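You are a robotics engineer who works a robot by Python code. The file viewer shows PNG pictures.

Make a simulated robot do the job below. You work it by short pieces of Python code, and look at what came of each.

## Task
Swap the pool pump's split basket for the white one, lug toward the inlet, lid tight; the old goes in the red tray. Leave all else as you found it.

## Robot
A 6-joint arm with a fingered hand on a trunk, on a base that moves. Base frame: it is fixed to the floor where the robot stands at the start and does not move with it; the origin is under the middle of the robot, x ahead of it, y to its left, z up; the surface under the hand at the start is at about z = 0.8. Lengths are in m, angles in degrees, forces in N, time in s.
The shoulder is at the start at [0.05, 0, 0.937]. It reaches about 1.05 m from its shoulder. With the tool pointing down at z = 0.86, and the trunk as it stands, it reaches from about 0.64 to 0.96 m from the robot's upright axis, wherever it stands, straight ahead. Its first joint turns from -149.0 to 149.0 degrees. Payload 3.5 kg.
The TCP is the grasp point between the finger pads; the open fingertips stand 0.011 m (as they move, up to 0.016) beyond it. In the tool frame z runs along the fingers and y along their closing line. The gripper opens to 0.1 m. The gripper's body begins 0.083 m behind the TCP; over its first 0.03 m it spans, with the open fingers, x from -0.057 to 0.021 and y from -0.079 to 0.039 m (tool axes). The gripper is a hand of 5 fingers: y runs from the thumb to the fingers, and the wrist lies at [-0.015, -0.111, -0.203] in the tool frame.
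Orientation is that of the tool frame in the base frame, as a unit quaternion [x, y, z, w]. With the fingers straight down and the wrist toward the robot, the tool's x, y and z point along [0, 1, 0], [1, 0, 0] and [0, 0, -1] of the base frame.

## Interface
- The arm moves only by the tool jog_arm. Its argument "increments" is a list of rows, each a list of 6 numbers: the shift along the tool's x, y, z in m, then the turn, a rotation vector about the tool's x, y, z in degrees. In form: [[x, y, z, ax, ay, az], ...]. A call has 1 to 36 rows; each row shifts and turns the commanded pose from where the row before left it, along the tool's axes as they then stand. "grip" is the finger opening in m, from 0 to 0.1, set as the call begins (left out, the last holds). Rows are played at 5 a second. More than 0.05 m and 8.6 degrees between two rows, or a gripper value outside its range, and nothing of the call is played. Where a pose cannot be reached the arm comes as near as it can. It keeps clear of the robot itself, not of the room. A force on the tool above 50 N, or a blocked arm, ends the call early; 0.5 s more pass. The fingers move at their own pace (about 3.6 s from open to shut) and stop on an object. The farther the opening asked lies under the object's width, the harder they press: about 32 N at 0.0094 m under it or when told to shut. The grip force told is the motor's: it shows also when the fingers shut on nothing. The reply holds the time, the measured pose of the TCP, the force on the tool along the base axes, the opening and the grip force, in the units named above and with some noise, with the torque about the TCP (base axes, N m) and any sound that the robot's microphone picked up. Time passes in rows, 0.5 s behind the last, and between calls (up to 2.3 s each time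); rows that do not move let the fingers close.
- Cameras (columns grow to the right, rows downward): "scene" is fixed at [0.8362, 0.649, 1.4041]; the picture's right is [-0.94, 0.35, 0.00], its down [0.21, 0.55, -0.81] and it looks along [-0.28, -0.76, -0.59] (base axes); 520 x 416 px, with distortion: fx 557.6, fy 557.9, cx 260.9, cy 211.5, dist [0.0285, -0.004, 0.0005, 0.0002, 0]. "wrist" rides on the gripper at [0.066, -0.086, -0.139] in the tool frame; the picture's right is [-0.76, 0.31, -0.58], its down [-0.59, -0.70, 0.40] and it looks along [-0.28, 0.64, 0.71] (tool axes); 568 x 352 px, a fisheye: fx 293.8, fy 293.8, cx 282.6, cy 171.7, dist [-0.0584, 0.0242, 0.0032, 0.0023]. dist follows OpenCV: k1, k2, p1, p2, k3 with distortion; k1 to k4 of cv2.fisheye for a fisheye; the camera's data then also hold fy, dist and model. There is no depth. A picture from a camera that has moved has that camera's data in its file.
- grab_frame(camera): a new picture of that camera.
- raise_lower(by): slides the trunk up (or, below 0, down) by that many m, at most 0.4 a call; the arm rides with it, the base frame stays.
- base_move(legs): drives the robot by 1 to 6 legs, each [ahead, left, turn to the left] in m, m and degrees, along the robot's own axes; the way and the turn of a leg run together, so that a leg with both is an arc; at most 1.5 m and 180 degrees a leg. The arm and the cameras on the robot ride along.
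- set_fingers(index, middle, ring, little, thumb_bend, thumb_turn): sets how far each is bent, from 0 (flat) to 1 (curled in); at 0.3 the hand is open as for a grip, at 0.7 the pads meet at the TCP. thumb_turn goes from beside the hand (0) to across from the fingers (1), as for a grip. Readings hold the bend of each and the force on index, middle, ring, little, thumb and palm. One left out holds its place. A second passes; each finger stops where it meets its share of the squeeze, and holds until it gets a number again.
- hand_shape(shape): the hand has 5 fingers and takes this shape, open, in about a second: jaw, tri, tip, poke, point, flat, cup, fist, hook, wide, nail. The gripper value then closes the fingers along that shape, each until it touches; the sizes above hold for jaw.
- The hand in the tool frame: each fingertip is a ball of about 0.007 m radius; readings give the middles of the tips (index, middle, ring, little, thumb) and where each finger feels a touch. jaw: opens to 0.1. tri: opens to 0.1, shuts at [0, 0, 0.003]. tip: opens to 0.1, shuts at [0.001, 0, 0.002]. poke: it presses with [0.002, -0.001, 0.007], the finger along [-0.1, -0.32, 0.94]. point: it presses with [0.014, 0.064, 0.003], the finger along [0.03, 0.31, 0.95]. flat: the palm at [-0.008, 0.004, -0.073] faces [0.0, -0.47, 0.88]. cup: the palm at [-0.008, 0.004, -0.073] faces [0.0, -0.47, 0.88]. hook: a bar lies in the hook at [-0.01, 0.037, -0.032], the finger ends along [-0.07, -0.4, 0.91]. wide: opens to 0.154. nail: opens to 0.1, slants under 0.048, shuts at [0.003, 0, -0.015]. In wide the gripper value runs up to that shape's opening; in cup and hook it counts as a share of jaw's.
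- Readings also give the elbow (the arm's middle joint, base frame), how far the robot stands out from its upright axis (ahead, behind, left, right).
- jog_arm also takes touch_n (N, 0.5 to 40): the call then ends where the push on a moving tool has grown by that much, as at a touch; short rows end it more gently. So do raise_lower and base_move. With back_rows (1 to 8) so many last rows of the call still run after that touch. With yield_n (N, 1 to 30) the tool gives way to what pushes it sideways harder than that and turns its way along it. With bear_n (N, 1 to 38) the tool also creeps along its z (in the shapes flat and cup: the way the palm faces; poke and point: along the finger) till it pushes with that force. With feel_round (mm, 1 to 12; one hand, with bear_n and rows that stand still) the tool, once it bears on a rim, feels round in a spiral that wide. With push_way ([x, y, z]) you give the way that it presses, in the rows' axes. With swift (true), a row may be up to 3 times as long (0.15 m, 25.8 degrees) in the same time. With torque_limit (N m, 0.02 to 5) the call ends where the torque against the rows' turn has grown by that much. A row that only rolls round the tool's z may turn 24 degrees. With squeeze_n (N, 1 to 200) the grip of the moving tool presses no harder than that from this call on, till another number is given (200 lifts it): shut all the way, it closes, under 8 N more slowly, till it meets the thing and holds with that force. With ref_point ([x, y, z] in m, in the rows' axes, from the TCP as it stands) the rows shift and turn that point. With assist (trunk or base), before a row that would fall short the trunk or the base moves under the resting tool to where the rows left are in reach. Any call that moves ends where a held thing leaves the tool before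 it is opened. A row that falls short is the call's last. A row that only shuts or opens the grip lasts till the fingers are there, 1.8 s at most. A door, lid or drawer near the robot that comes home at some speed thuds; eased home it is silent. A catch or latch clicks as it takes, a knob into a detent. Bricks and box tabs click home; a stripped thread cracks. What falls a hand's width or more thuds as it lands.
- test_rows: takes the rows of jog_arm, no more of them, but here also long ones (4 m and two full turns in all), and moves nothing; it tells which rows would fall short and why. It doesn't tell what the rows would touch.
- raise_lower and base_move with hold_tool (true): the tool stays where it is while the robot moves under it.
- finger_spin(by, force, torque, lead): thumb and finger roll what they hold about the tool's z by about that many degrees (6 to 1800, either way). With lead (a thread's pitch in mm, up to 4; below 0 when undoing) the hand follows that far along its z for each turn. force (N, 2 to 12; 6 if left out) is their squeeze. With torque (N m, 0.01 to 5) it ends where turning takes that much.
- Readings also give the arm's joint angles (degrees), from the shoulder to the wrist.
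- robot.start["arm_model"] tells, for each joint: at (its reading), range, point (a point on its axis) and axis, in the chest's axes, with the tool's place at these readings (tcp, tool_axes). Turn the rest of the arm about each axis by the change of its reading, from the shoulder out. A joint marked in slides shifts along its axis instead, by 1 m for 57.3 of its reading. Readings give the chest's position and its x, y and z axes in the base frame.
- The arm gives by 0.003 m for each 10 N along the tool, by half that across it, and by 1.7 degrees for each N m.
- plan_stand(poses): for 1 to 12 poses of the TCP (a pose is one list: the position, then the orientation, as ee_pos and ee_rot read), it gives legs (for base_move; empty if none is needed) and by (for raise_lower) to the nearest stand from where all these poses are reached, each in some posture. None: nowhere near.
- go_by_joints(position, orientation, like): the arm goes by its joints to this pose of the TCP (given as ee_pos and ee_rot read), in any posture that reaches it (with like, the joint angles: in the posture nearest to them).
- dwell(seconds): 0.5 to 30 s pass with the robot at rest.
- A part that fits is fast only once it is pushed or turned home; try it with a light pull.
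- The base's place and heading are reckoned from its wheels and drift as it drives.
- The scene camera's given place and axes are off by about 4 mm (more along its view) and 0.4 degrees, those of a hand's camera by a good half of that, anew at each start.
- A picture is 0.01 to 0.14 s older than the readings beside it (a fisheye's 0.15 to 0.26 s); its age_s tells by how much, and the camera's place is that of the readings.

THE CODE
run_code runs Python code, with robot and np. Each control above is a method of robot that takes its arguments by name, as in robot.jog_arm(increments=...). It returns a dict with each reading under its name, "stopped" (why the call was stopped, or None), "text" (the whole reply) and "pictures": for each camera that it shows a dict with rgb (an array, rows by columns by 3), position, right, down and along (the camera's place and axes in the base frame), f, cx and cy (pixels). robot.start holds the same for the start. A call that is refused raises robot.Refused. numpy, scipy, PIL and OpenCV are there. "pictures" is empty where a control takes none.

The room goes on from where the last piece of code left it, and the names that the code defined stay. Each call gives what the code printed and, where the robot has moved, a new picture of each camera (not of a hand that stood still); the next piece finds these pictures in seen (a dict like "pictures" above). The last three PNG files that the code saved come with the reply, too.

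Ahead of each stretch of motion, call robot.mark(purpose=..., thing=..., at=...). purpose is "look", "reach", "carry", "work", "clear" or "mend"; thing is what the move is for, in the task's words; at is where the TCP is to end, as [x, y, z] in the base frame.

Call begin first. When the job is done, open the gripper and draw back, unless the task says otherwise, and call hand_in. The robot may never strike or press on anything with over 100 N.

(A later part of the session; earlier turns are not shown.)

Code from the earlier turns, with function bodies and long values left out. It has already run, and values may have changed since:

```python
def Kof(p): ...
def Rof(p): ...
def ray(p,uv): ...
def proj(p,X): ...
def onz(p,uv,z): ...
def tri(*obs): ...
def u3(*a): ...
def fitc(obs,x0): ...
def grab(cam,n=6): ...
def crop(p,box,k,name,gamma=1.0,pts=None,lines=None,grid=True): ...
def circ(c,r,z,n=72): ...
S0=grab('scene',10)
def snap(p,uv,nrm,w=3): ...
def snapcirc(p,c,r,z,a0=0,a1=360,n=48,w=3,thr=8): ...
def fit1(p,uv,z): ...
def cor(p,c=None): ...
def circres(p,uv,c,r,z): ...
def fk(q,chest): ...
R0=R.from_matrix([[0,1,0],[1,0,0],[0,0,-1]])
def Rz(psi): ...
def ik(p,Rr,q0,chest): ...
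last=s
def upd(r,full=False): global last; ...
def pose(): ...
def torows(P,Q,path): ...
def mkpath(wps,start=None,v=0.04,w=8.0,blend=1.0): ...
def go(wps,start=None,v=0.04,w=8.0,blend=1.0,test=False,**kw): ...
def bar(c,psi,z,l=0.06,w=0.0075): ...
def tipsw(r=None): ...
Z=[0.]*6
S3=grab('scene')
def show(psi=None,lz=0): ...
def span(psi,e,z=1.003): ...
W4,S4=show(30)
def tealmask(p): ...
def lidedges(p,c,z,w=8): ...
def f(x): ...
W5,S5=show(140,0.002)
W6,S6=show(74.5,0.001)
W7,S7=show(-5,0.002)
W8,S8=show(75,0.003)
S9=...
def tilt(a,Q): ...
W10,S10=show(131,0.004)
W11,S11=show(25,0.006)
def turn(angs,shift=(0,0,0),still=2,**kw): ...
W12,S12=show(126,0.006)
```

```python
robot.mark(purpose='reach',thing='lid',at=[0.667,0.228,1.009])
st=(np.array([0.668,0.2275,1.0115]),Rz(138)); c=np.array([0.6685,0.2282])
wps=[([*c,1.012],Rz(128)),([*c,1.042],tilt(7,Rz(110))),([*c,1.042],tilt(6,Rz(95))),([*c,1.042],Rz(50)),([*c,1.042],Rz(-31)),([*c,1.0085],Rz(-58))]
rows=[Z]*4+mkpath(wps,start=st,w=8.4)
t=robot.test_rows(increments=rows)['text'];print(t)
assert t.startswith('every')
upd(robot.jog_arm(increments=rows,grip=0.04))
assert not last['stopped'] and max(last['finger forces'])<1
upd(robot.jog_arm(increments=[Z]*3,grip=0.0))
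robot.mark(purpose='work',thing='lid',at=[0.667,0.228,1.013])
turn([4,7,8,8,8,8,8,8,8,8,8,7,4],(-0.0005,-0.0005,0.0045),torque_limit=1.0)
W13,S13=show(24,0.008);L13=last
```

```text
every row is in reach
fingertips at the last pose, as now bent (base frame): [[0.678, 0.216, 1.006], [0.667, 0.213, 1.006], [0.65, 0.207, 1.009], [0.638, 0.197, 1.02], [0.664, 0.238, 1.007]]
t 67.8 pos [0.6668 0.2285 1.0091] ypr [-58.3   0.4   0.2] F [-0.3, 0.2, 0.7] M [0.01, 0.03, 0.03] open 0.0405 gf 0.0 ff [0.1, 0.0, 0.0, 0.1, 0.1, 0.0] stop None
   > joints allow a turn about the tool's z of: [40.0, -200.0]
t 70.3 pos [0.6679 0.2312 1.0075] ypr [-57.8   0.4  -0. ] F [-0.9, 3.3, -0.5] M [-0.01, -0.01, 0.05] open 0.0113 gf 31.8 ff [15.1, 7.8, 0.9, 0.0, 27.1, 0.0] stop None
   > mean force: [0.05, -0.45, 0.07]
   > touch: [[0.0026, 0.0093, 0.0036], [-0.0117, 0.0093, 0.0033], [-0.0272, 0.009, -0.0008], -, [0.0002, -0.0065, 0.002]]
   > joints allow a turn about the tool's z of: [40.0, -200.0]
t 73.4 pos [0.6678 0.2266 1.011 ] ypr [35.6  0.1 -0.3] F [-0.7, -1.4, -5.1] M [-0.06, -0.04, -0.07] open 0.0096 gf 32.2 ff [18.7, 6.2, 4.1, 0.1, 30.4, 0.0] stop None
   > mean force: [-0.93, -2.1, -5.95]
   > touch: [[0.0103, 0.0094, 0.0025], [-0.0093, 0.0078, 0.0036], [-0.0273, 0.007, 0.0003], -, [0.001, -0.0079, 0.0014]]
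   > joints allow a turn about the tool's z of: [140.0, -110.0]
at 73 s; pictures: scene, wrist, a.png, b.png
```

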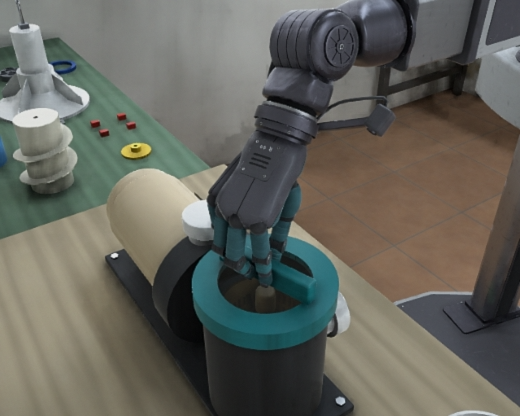

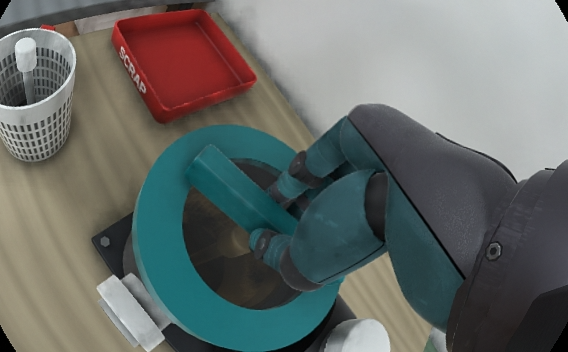

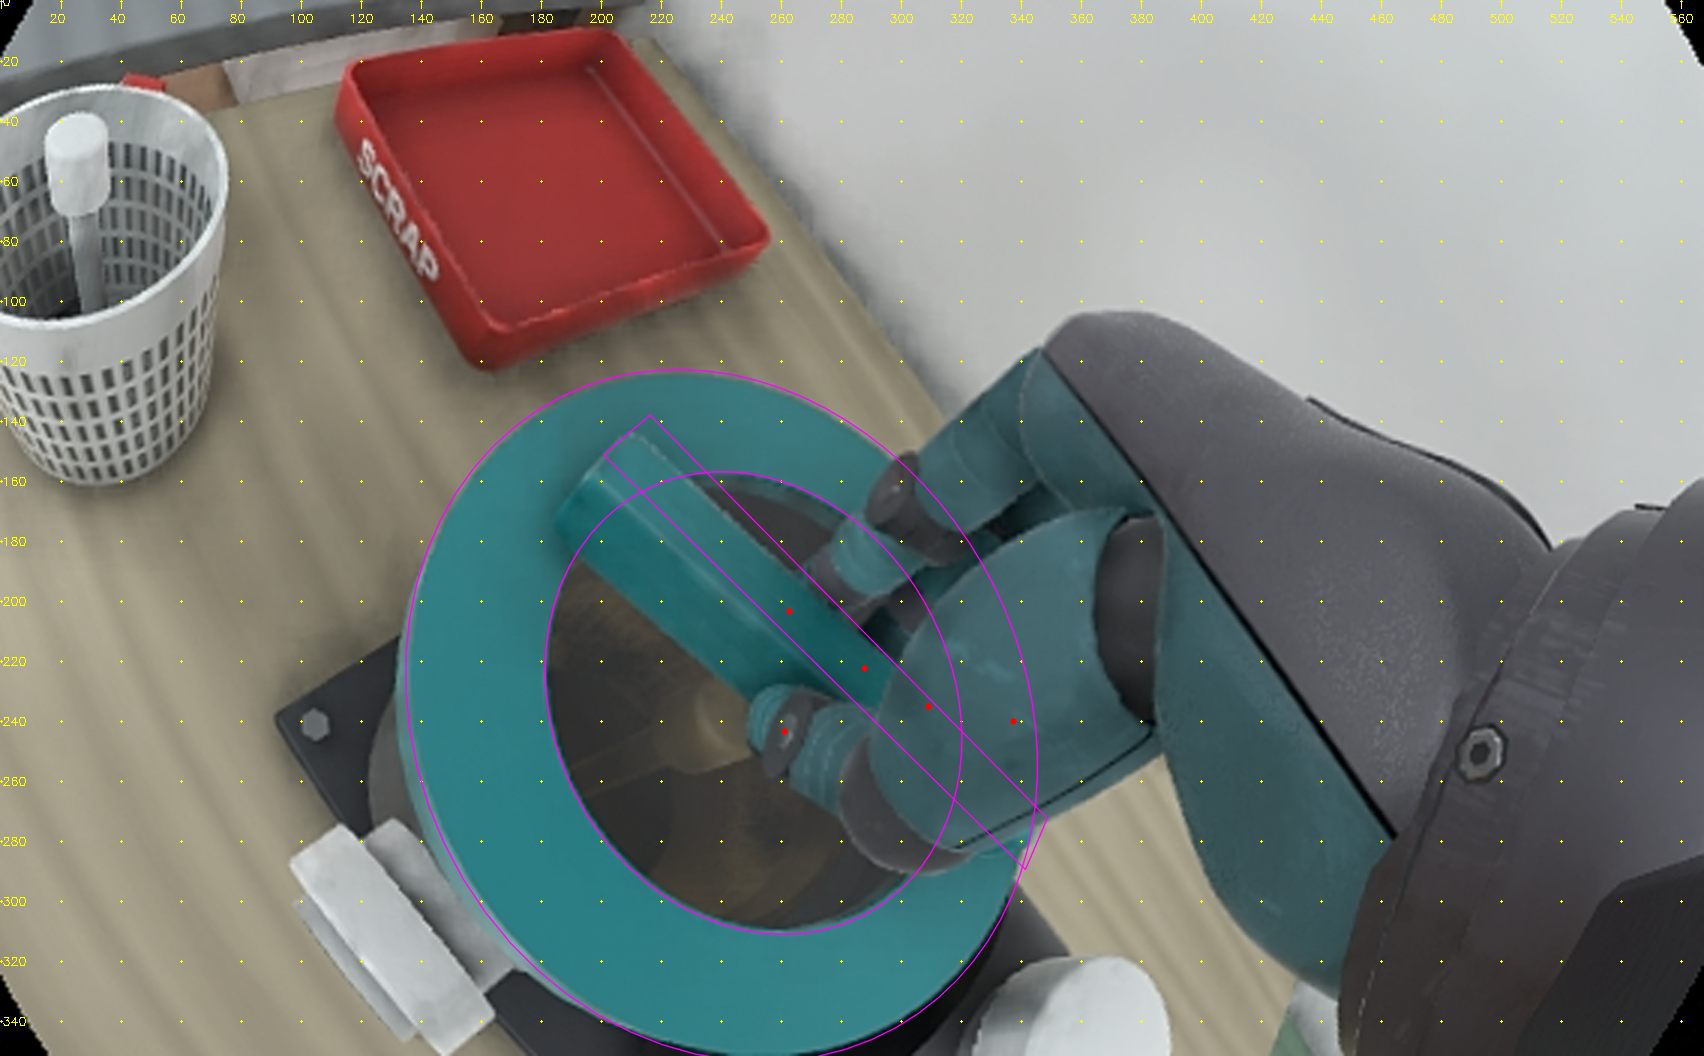

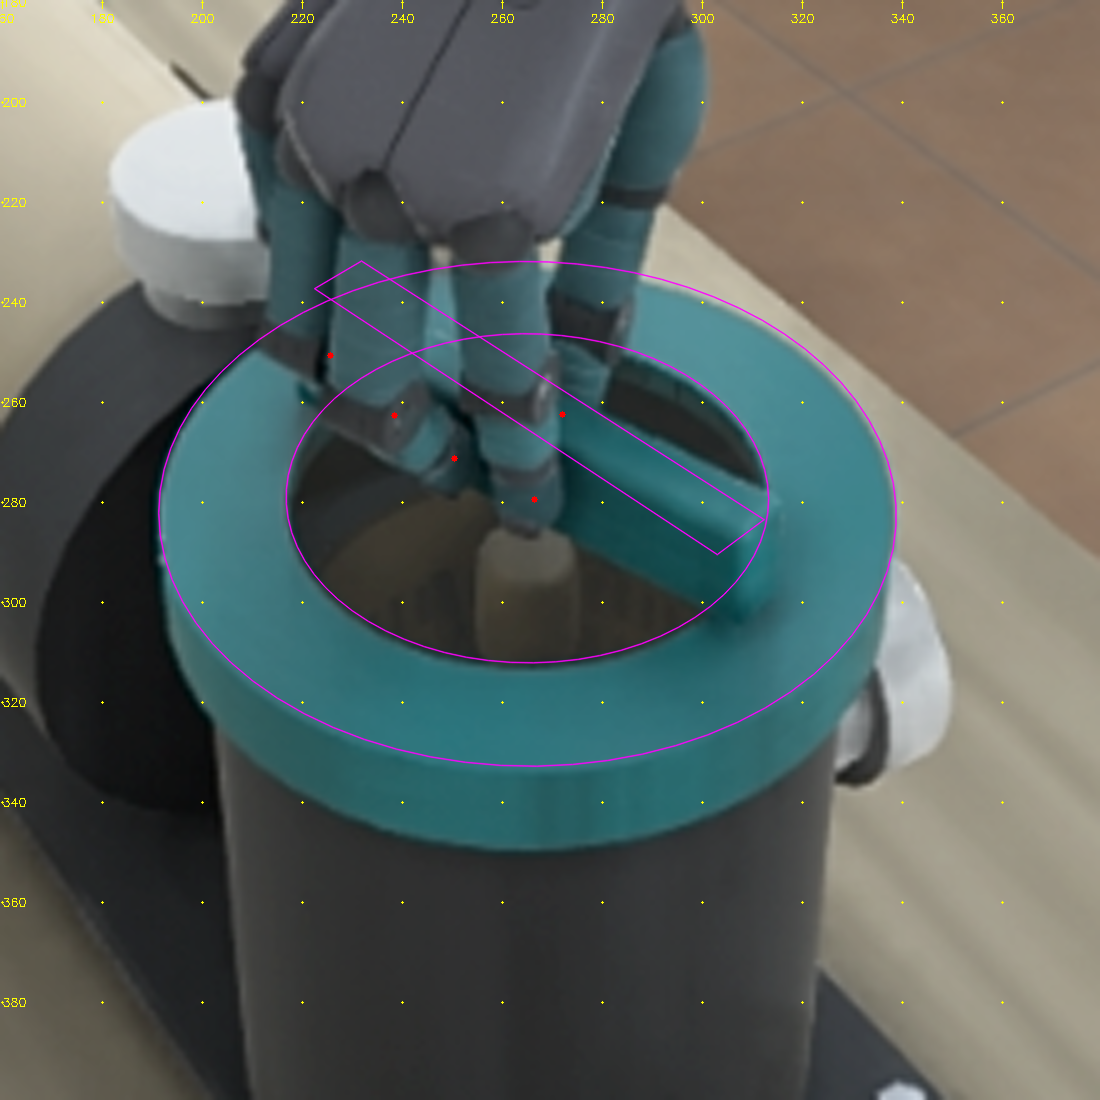

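```python
def lidh(sc):
    a=sc['rgb'].astype(float)[338:360,255:275].mean(1); g=(a[:,1]+a[:,2])/2-a[:,0]
    hi=g[2:5].mean();lo=g[-3:].mean(); return 338+2+((g[2:]-lo)/(hi-lo)).clip(0,1).sum()
print([round(lidh(k),2) for k in [S0,S3,S4,S5,S6,S7,S8,S9,S10,S11,S12,S13]])
turn([4,7,8,8,8,7,4],(-0.0002,-0.0005,0.003),torque_limit=1.0)
W14,S14=show(75,0.008);L14=last;print(lidh(S14))
```

```text
[np.float64(353.74), np.float64(353.79), np.float64(353.61), np.float64(353.4), np.float64(353.28), np.float64(352.87), np.float64(352.17), np.float64(351.7), np.float64(351.75), np.float64(351.23), np.float64(350.54), np.float64(349.92)]
t 75.3 pos [0.6671 0.2268 1.0112] ypr [81.9  0.1 -0. ] F [-2.3, -0.8, -11.2] M [-0.01, 0.0, -0.11] open 0.0102 gf 31.7 ff [17.3, 6.2, 2.7, 0.1, 26.8, 0.1] stop None
   > mean force: [-3.25, -0.16, -10.96]
   > touch: [[0.0055, 0.0101, 0.0031], [-0.0095, 0.0081, 0.0026], [-0.026, 0.005, -0.001], -, [-0.0013, -0.0071, 0.0018]]
   > joints allow a turn about the tool's z of: [180.0, -20.0]
349.4763366176708
at 75 s; pictures: scene, wrist, a.png, b.png
```

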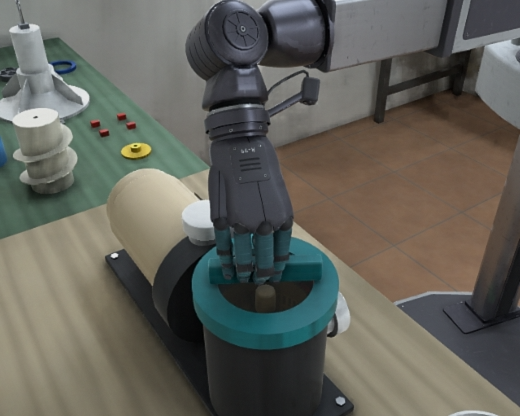

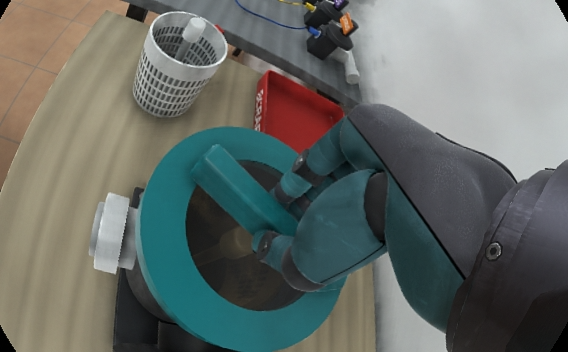

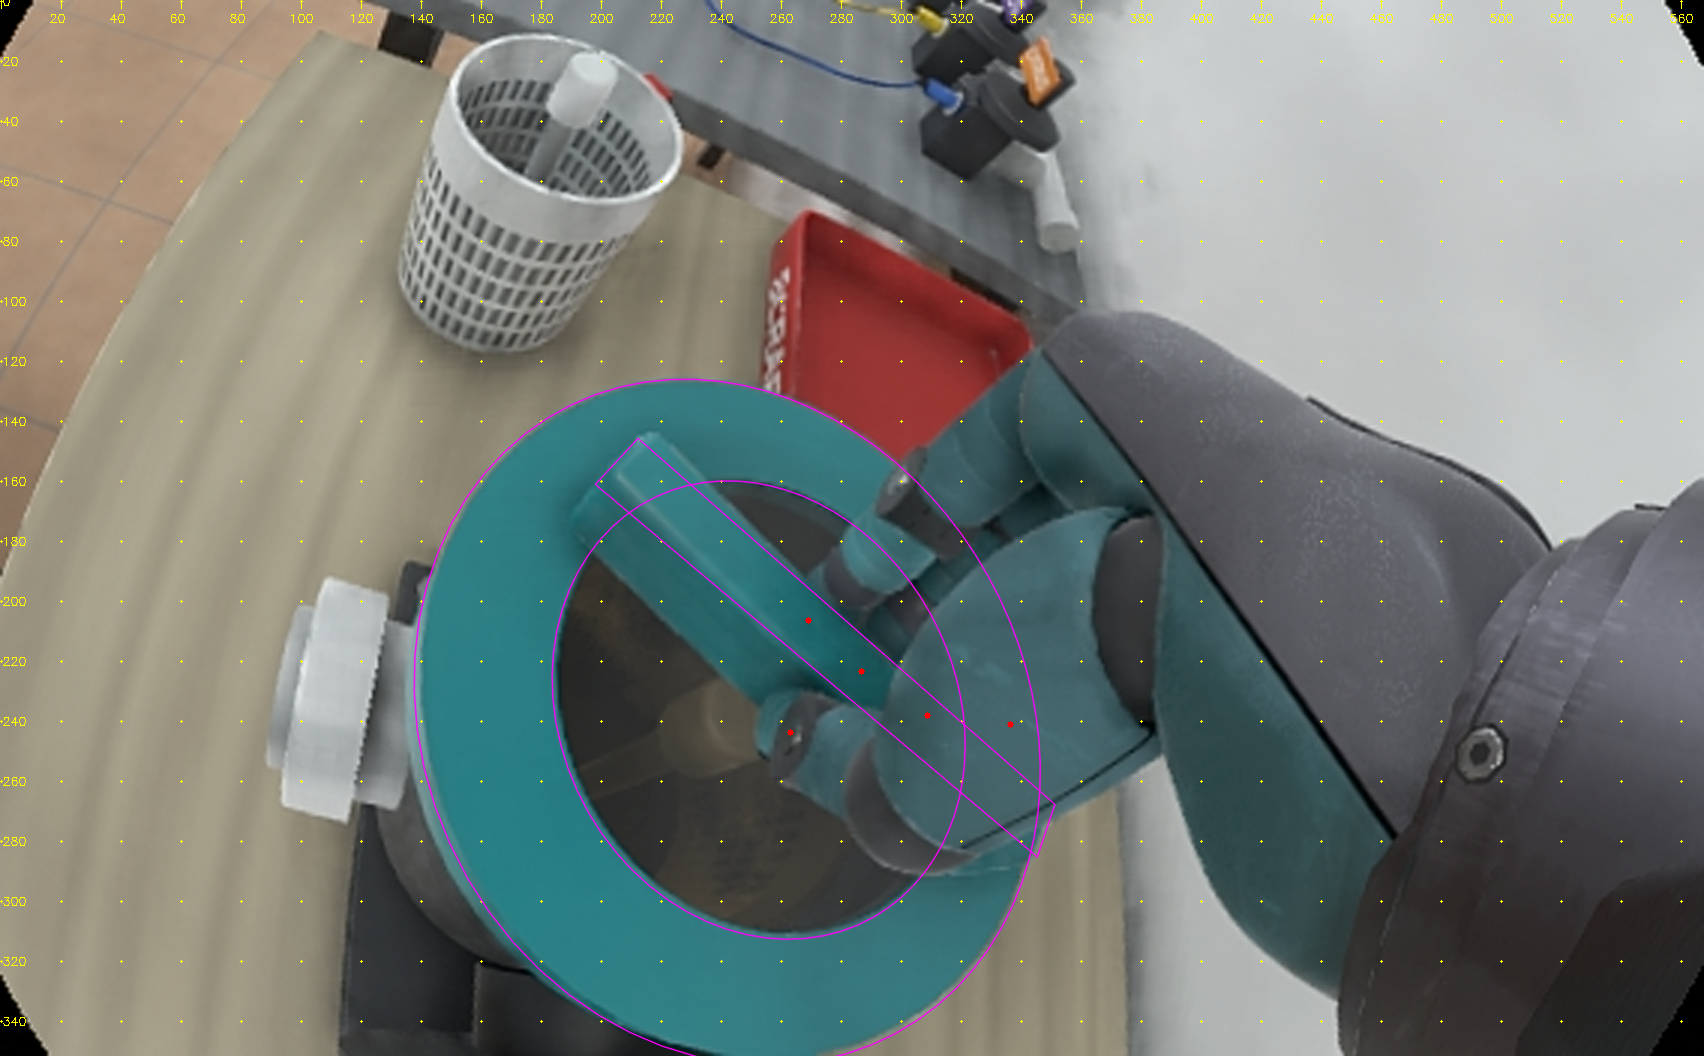

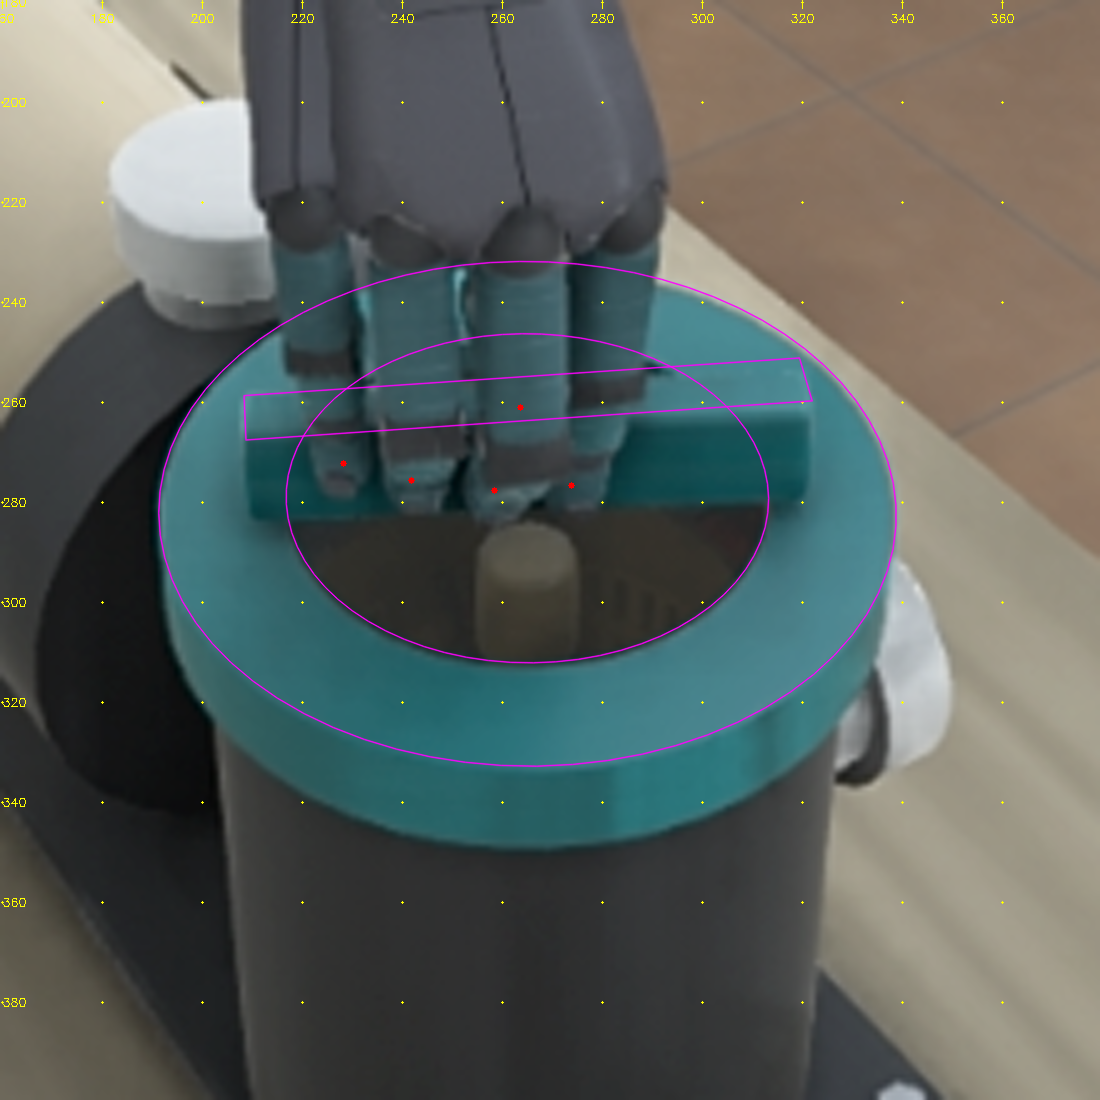

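```python
turn([4,8,8,8,8,8,8,4],(-0.0012,-0.0012,-0.0012),torque_limit=1.0)
W15,S15=show(128,0.008);L15=last;print(lidh(S15))
```

```text
NOT RUN would fall short: row 4, 5, 6, 7, 8 (row 4: the arm would meet the robot's body; short by 0.0 m and 7.0 degrees; another posture of the arm reaches the last pose; with assist the robot looks for a place from which the rows are in reach)
fingertips at the last pose, as now bent (base frame): [[0.653, 0.231, 1.011], [0.665, 0.242, 1.011], [0.677, 0.252, 1.015], [0.686, 0.265, 1.025], [0.675, 0.218, 1.012]]
349.47104622871046
at 75 s; pictures: scene, wrist, a.png, b.png
```

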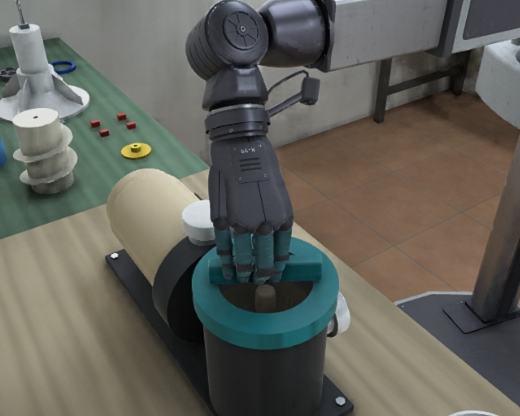

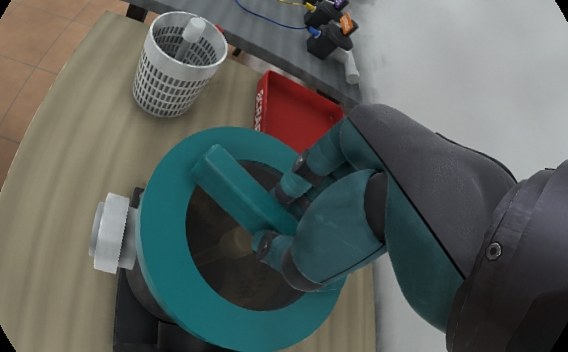

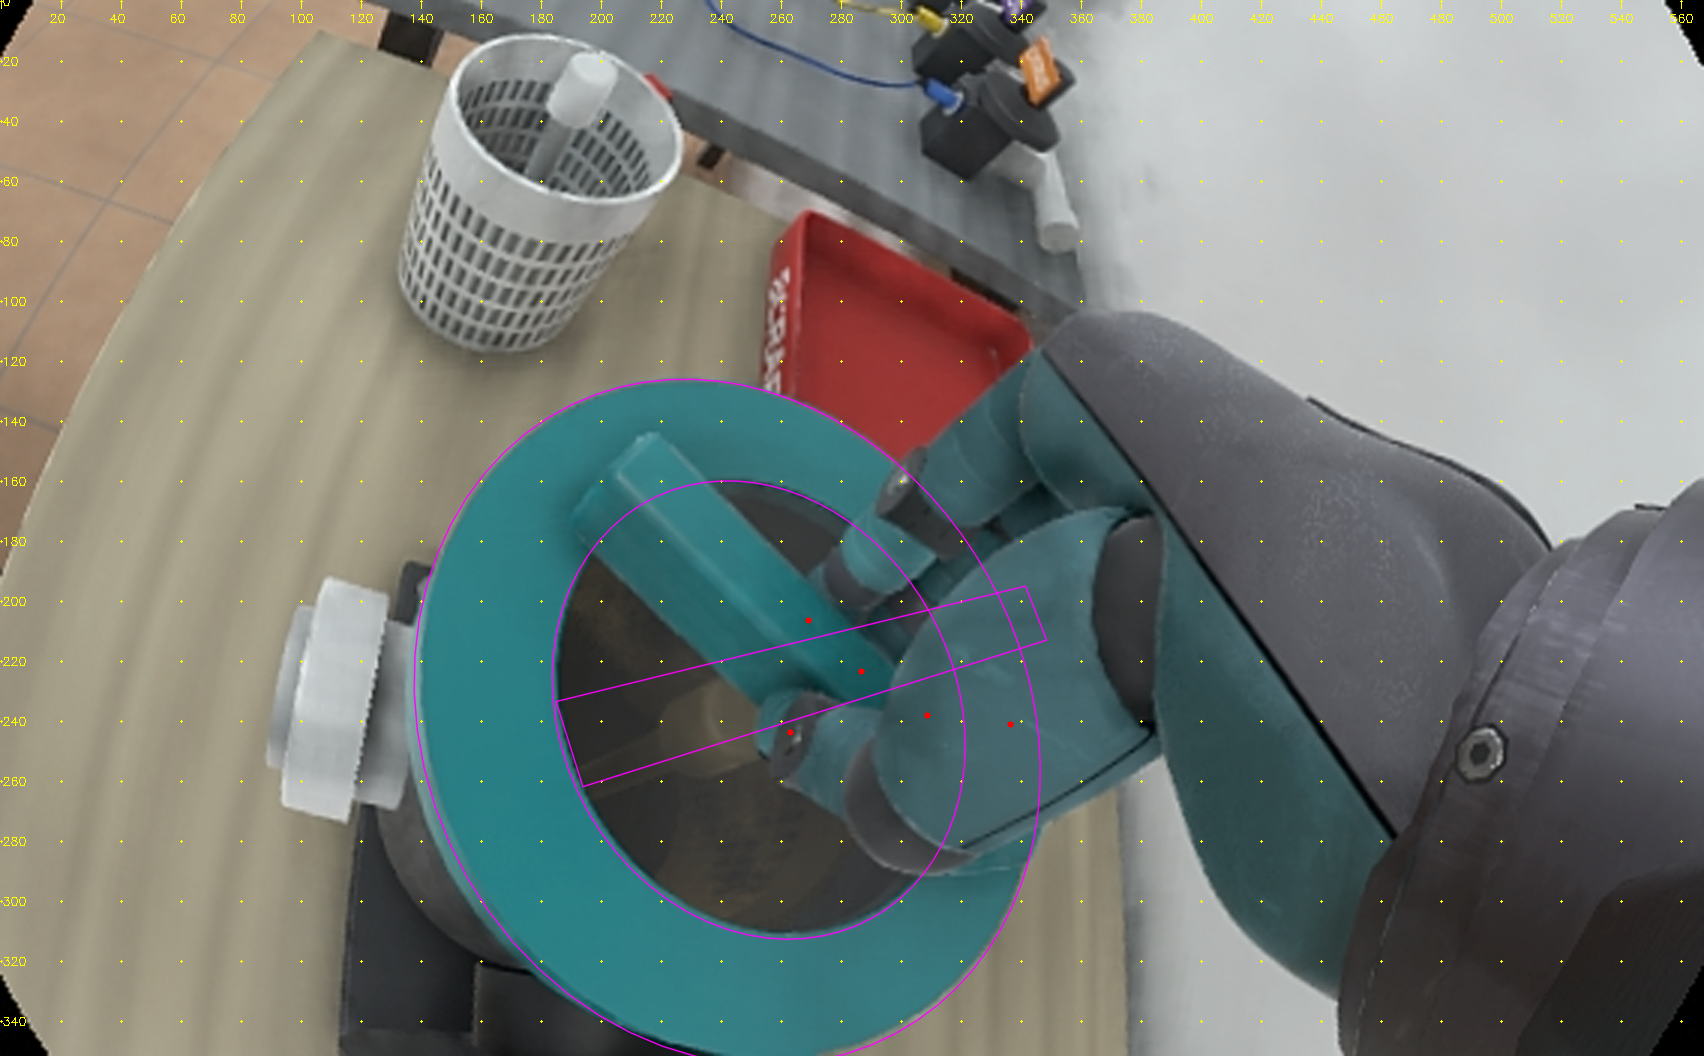

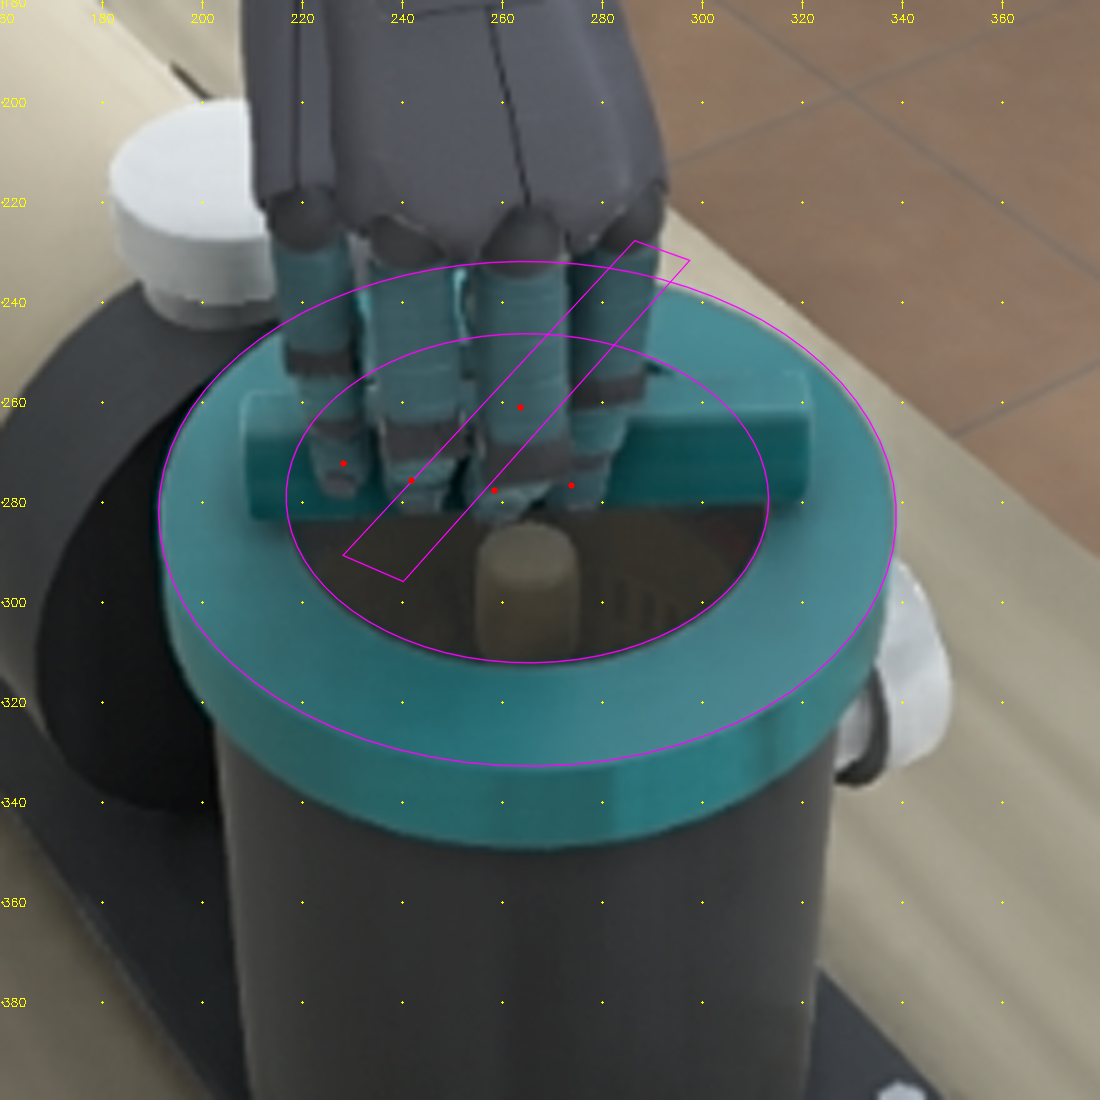

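```python
P,Q=pose()
angs=np.cumsum([4,8,8,8,8,8,8,4]);tl=[0.5,1.3,2,2,2,2,1.3,1]
path=[(P+np.array([-0.0012,-0.0012,-0.0012])*min(1,(i+1)/5),tilt(t,Rz(82+a))) for i,(a,t) in enumerate(zip(angs,tl))]
rows=torows(P,Rz(82),path)+[Z]*2
t=robot.test_rows(increments=rows)['text'];print(t)
if t.startswith('every'):
    upd(robot.jog_arm(increments=rows,torque_limit=1.0))
    W15,S15=show(128,0.008);L15=last;print(lidh(S15))
```

```text
every row is in reach
fingertips at the last pose, as now bent (base frame): [[0.653, 0.231, 1.011], [0.665, 0.242, 1.012], [0.677, 0.252, 1.016], [0.686, 0.265, 1.026], [0.675, 0.218, 1.013]]
t 77.5 pos [0.6671 0.2266 1.0118] ypr [138.2   0.5  -1. ] F [3.8, -0.1, -6.4] M [0.02, 0.01, -0.13] open 0.0102 gf 31.7 ff [17.2, 5.1, 5.5, 0.0, 29.7, 0.0] stop None
   > mean force: [4.13, 0.95, -6.53]
   > touch: [[0.0078, 0.0099, 0.0026], [-0.0092, 0.0078, 0.0027], [-0.0271, 0.0056, -0.0013], -, [-0.0013, -0.0067, 0.0021]]
   > joints allow a turn about the tool's z of: [240.0, -10.0]
349.08070333633907
at 78 s; pictures: scene, wrist, a.png, b.png
```

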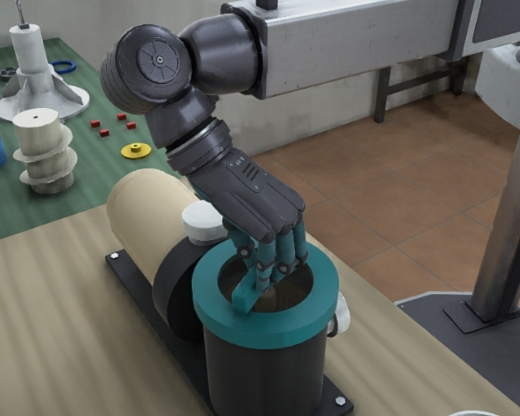

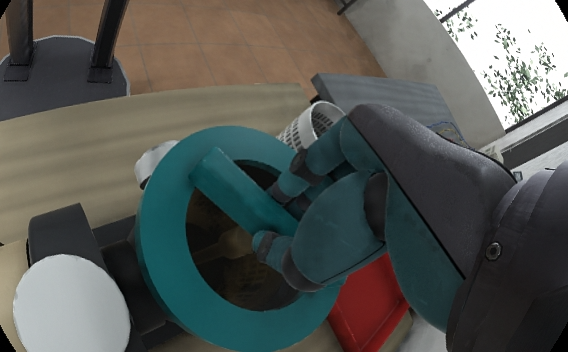

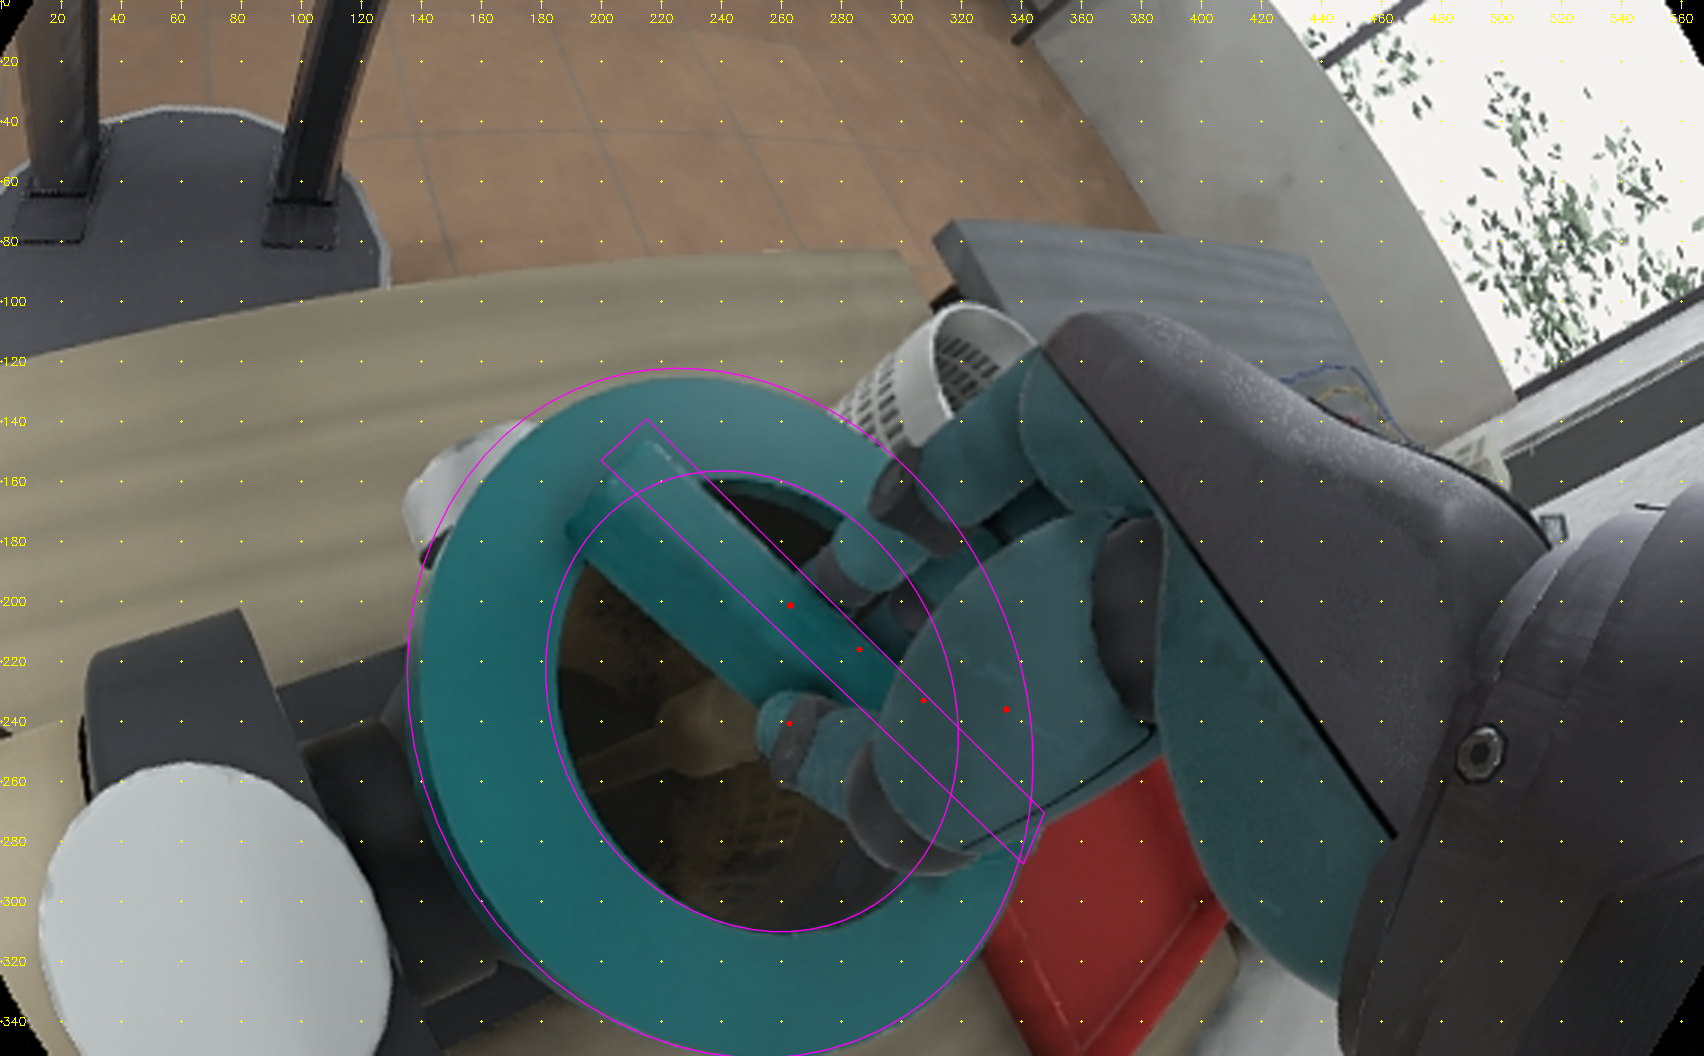

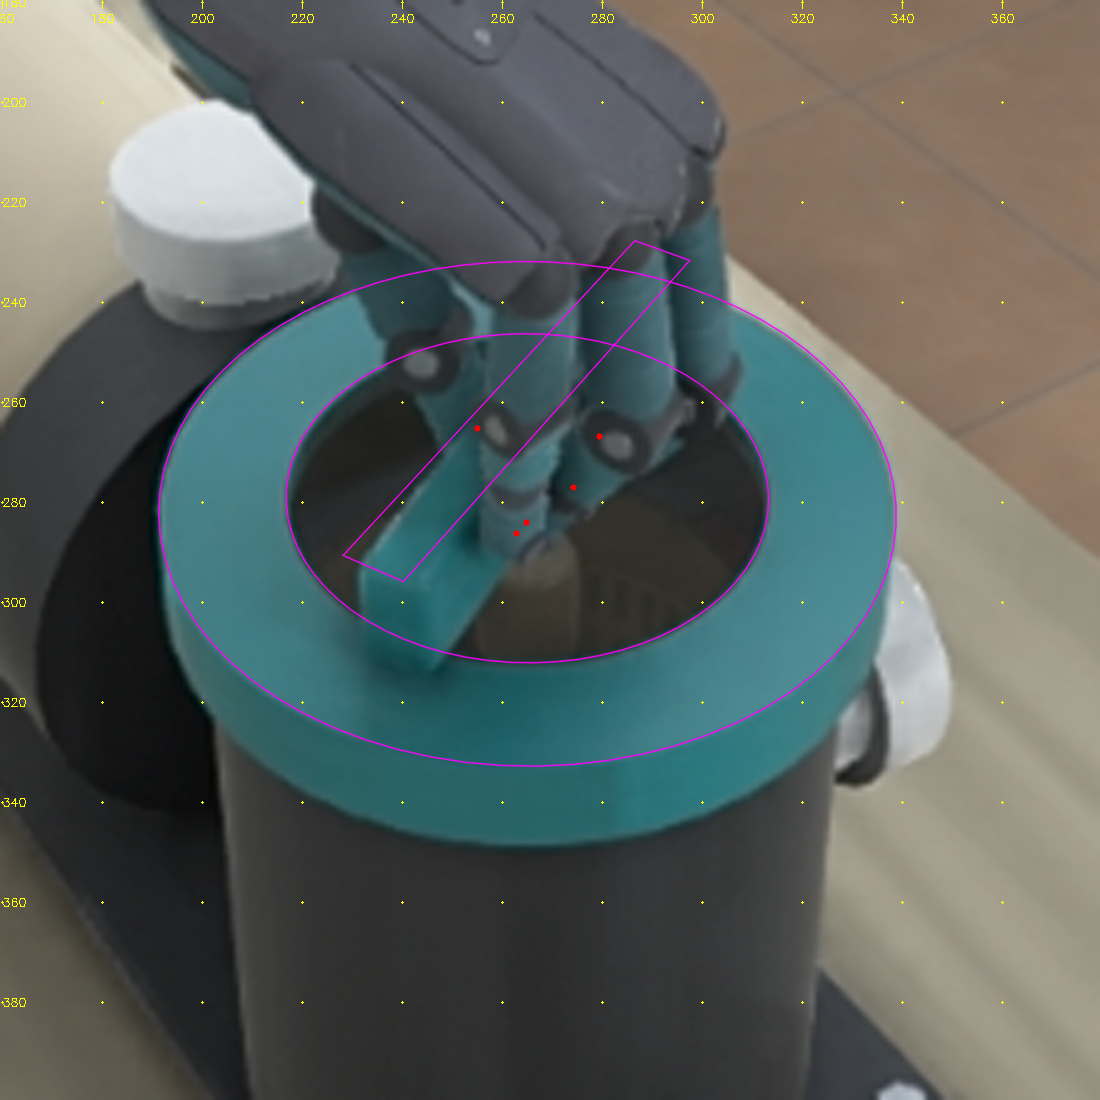

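```python
robot.mark(purpose='reach',thing='lid',at=[0.667,0.228,1.011])
st=(np.array([0.6657,0.2258,1.0148]),tilt(1,Rz(138))); c=np.array([0.6682,0.2278])
wps=[([*c,1.015],tilt(3,Rz(131))),([*c,1.044],tilt(7,Rz(114))),([*c,1.044],tilt(6,Rz(95))),([*c,1.044],Rz(50)),([*c,1.044],Rz(-21)),([*c,1.0105],Rz(-48))]
rows=[Z]*4+mkpath(wps,start=st,w=8.4)
t=robot.test_rows(increments=rows)['text'];print(t)
assert t.startswith('every')
upd(robot.jog_arm(increments=rows,grip=0.04))
assert not last['stopped'] and max(last['finger forces'])<1
upd(robot.jog_arm(increments=[Z]*3,grip=0.0))
robot.mark(purpose='work',thing='lid',at=[0.667,0.228,1.015])
turn([4,7,8,8,8,8,8,8,8,8,7,4],(-0.0005,-0.0005,0.005),torque_limit=1.0)
W16,S16=show(30,0.010);L16=last;print(lidh(S16))
```

```text
every row is in reach
fingertips at the last pose, as now bent (base frame): [[0.684, 0.223, 1.007], [0.67, 0.211, 1.007], [0.656, 0.202, 1.011], [0.646, 0.191, 1.021], [0.66, 0.236, 1.008]]
t 85.6 pos [0.6686 0.2281 1.0103] ypr [-48.2   0.   -0.1] F [0.2, -0.1, -0.5] M [0.01, -0.01, 0.0] open 0.042 gf 0.1 ff [0.0, 0.1, 0.0, 0.0, 0.0, 0.0] stop None
   > joints allow a turn about the tool's z of: [50.0, -190.0]
t 88.3 pos [0.6685 0.2277 1.0095] ypr [-47.9   0.2  -0.2] F [-2.4, 0.1, 0.8] M [0.0, -0.01, 0.13] open 0.0083 gf 32.1 ff [15.0, 8.3, 2.4, 1.8, 28.8, 0.0] stop None
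   > mean force: [-0.5, -0.72, 0.13]
   > touch: [[0.0058, 0.0082, 0.0034], [-0.0097, 0.007, 0.0046], [-0.0274, 0.0053, 0.001], [-0.0418, 0.0048, -0.0117], [0.001, -0.008, 0.0023]]
   > joints allow a turn about the tool's z of: [50.0, -190.0]
t 91.4 pos [0.6684 0.2285 1.0161] ypr [38.2 -0.1  0.1] F [0.0, -0.1, -2.4] M [-0.01, -0.03, 0.0] open 0.0074 gf 32.0 ff [16.2, 9.3, 4.5, 0.7, 30.3, 0.1] stop None
   > mean force: [0.02, -0.01, -2.13]
   > touch: [[0.0068, 0.0087, 0.003], [-0.0092, 0.0068, 0.0043], [-0.0265, 0.0068, 0.0], [-0.0409, 0.0037, -0.0103], [-0.0004, -0.0083, 0.0031]]
   > joints allow a turn about the tool's z of: [140.0, -60.0]
344.65952685421996
at 91 s; pictures: scene, wrist, a.png, b.png
```

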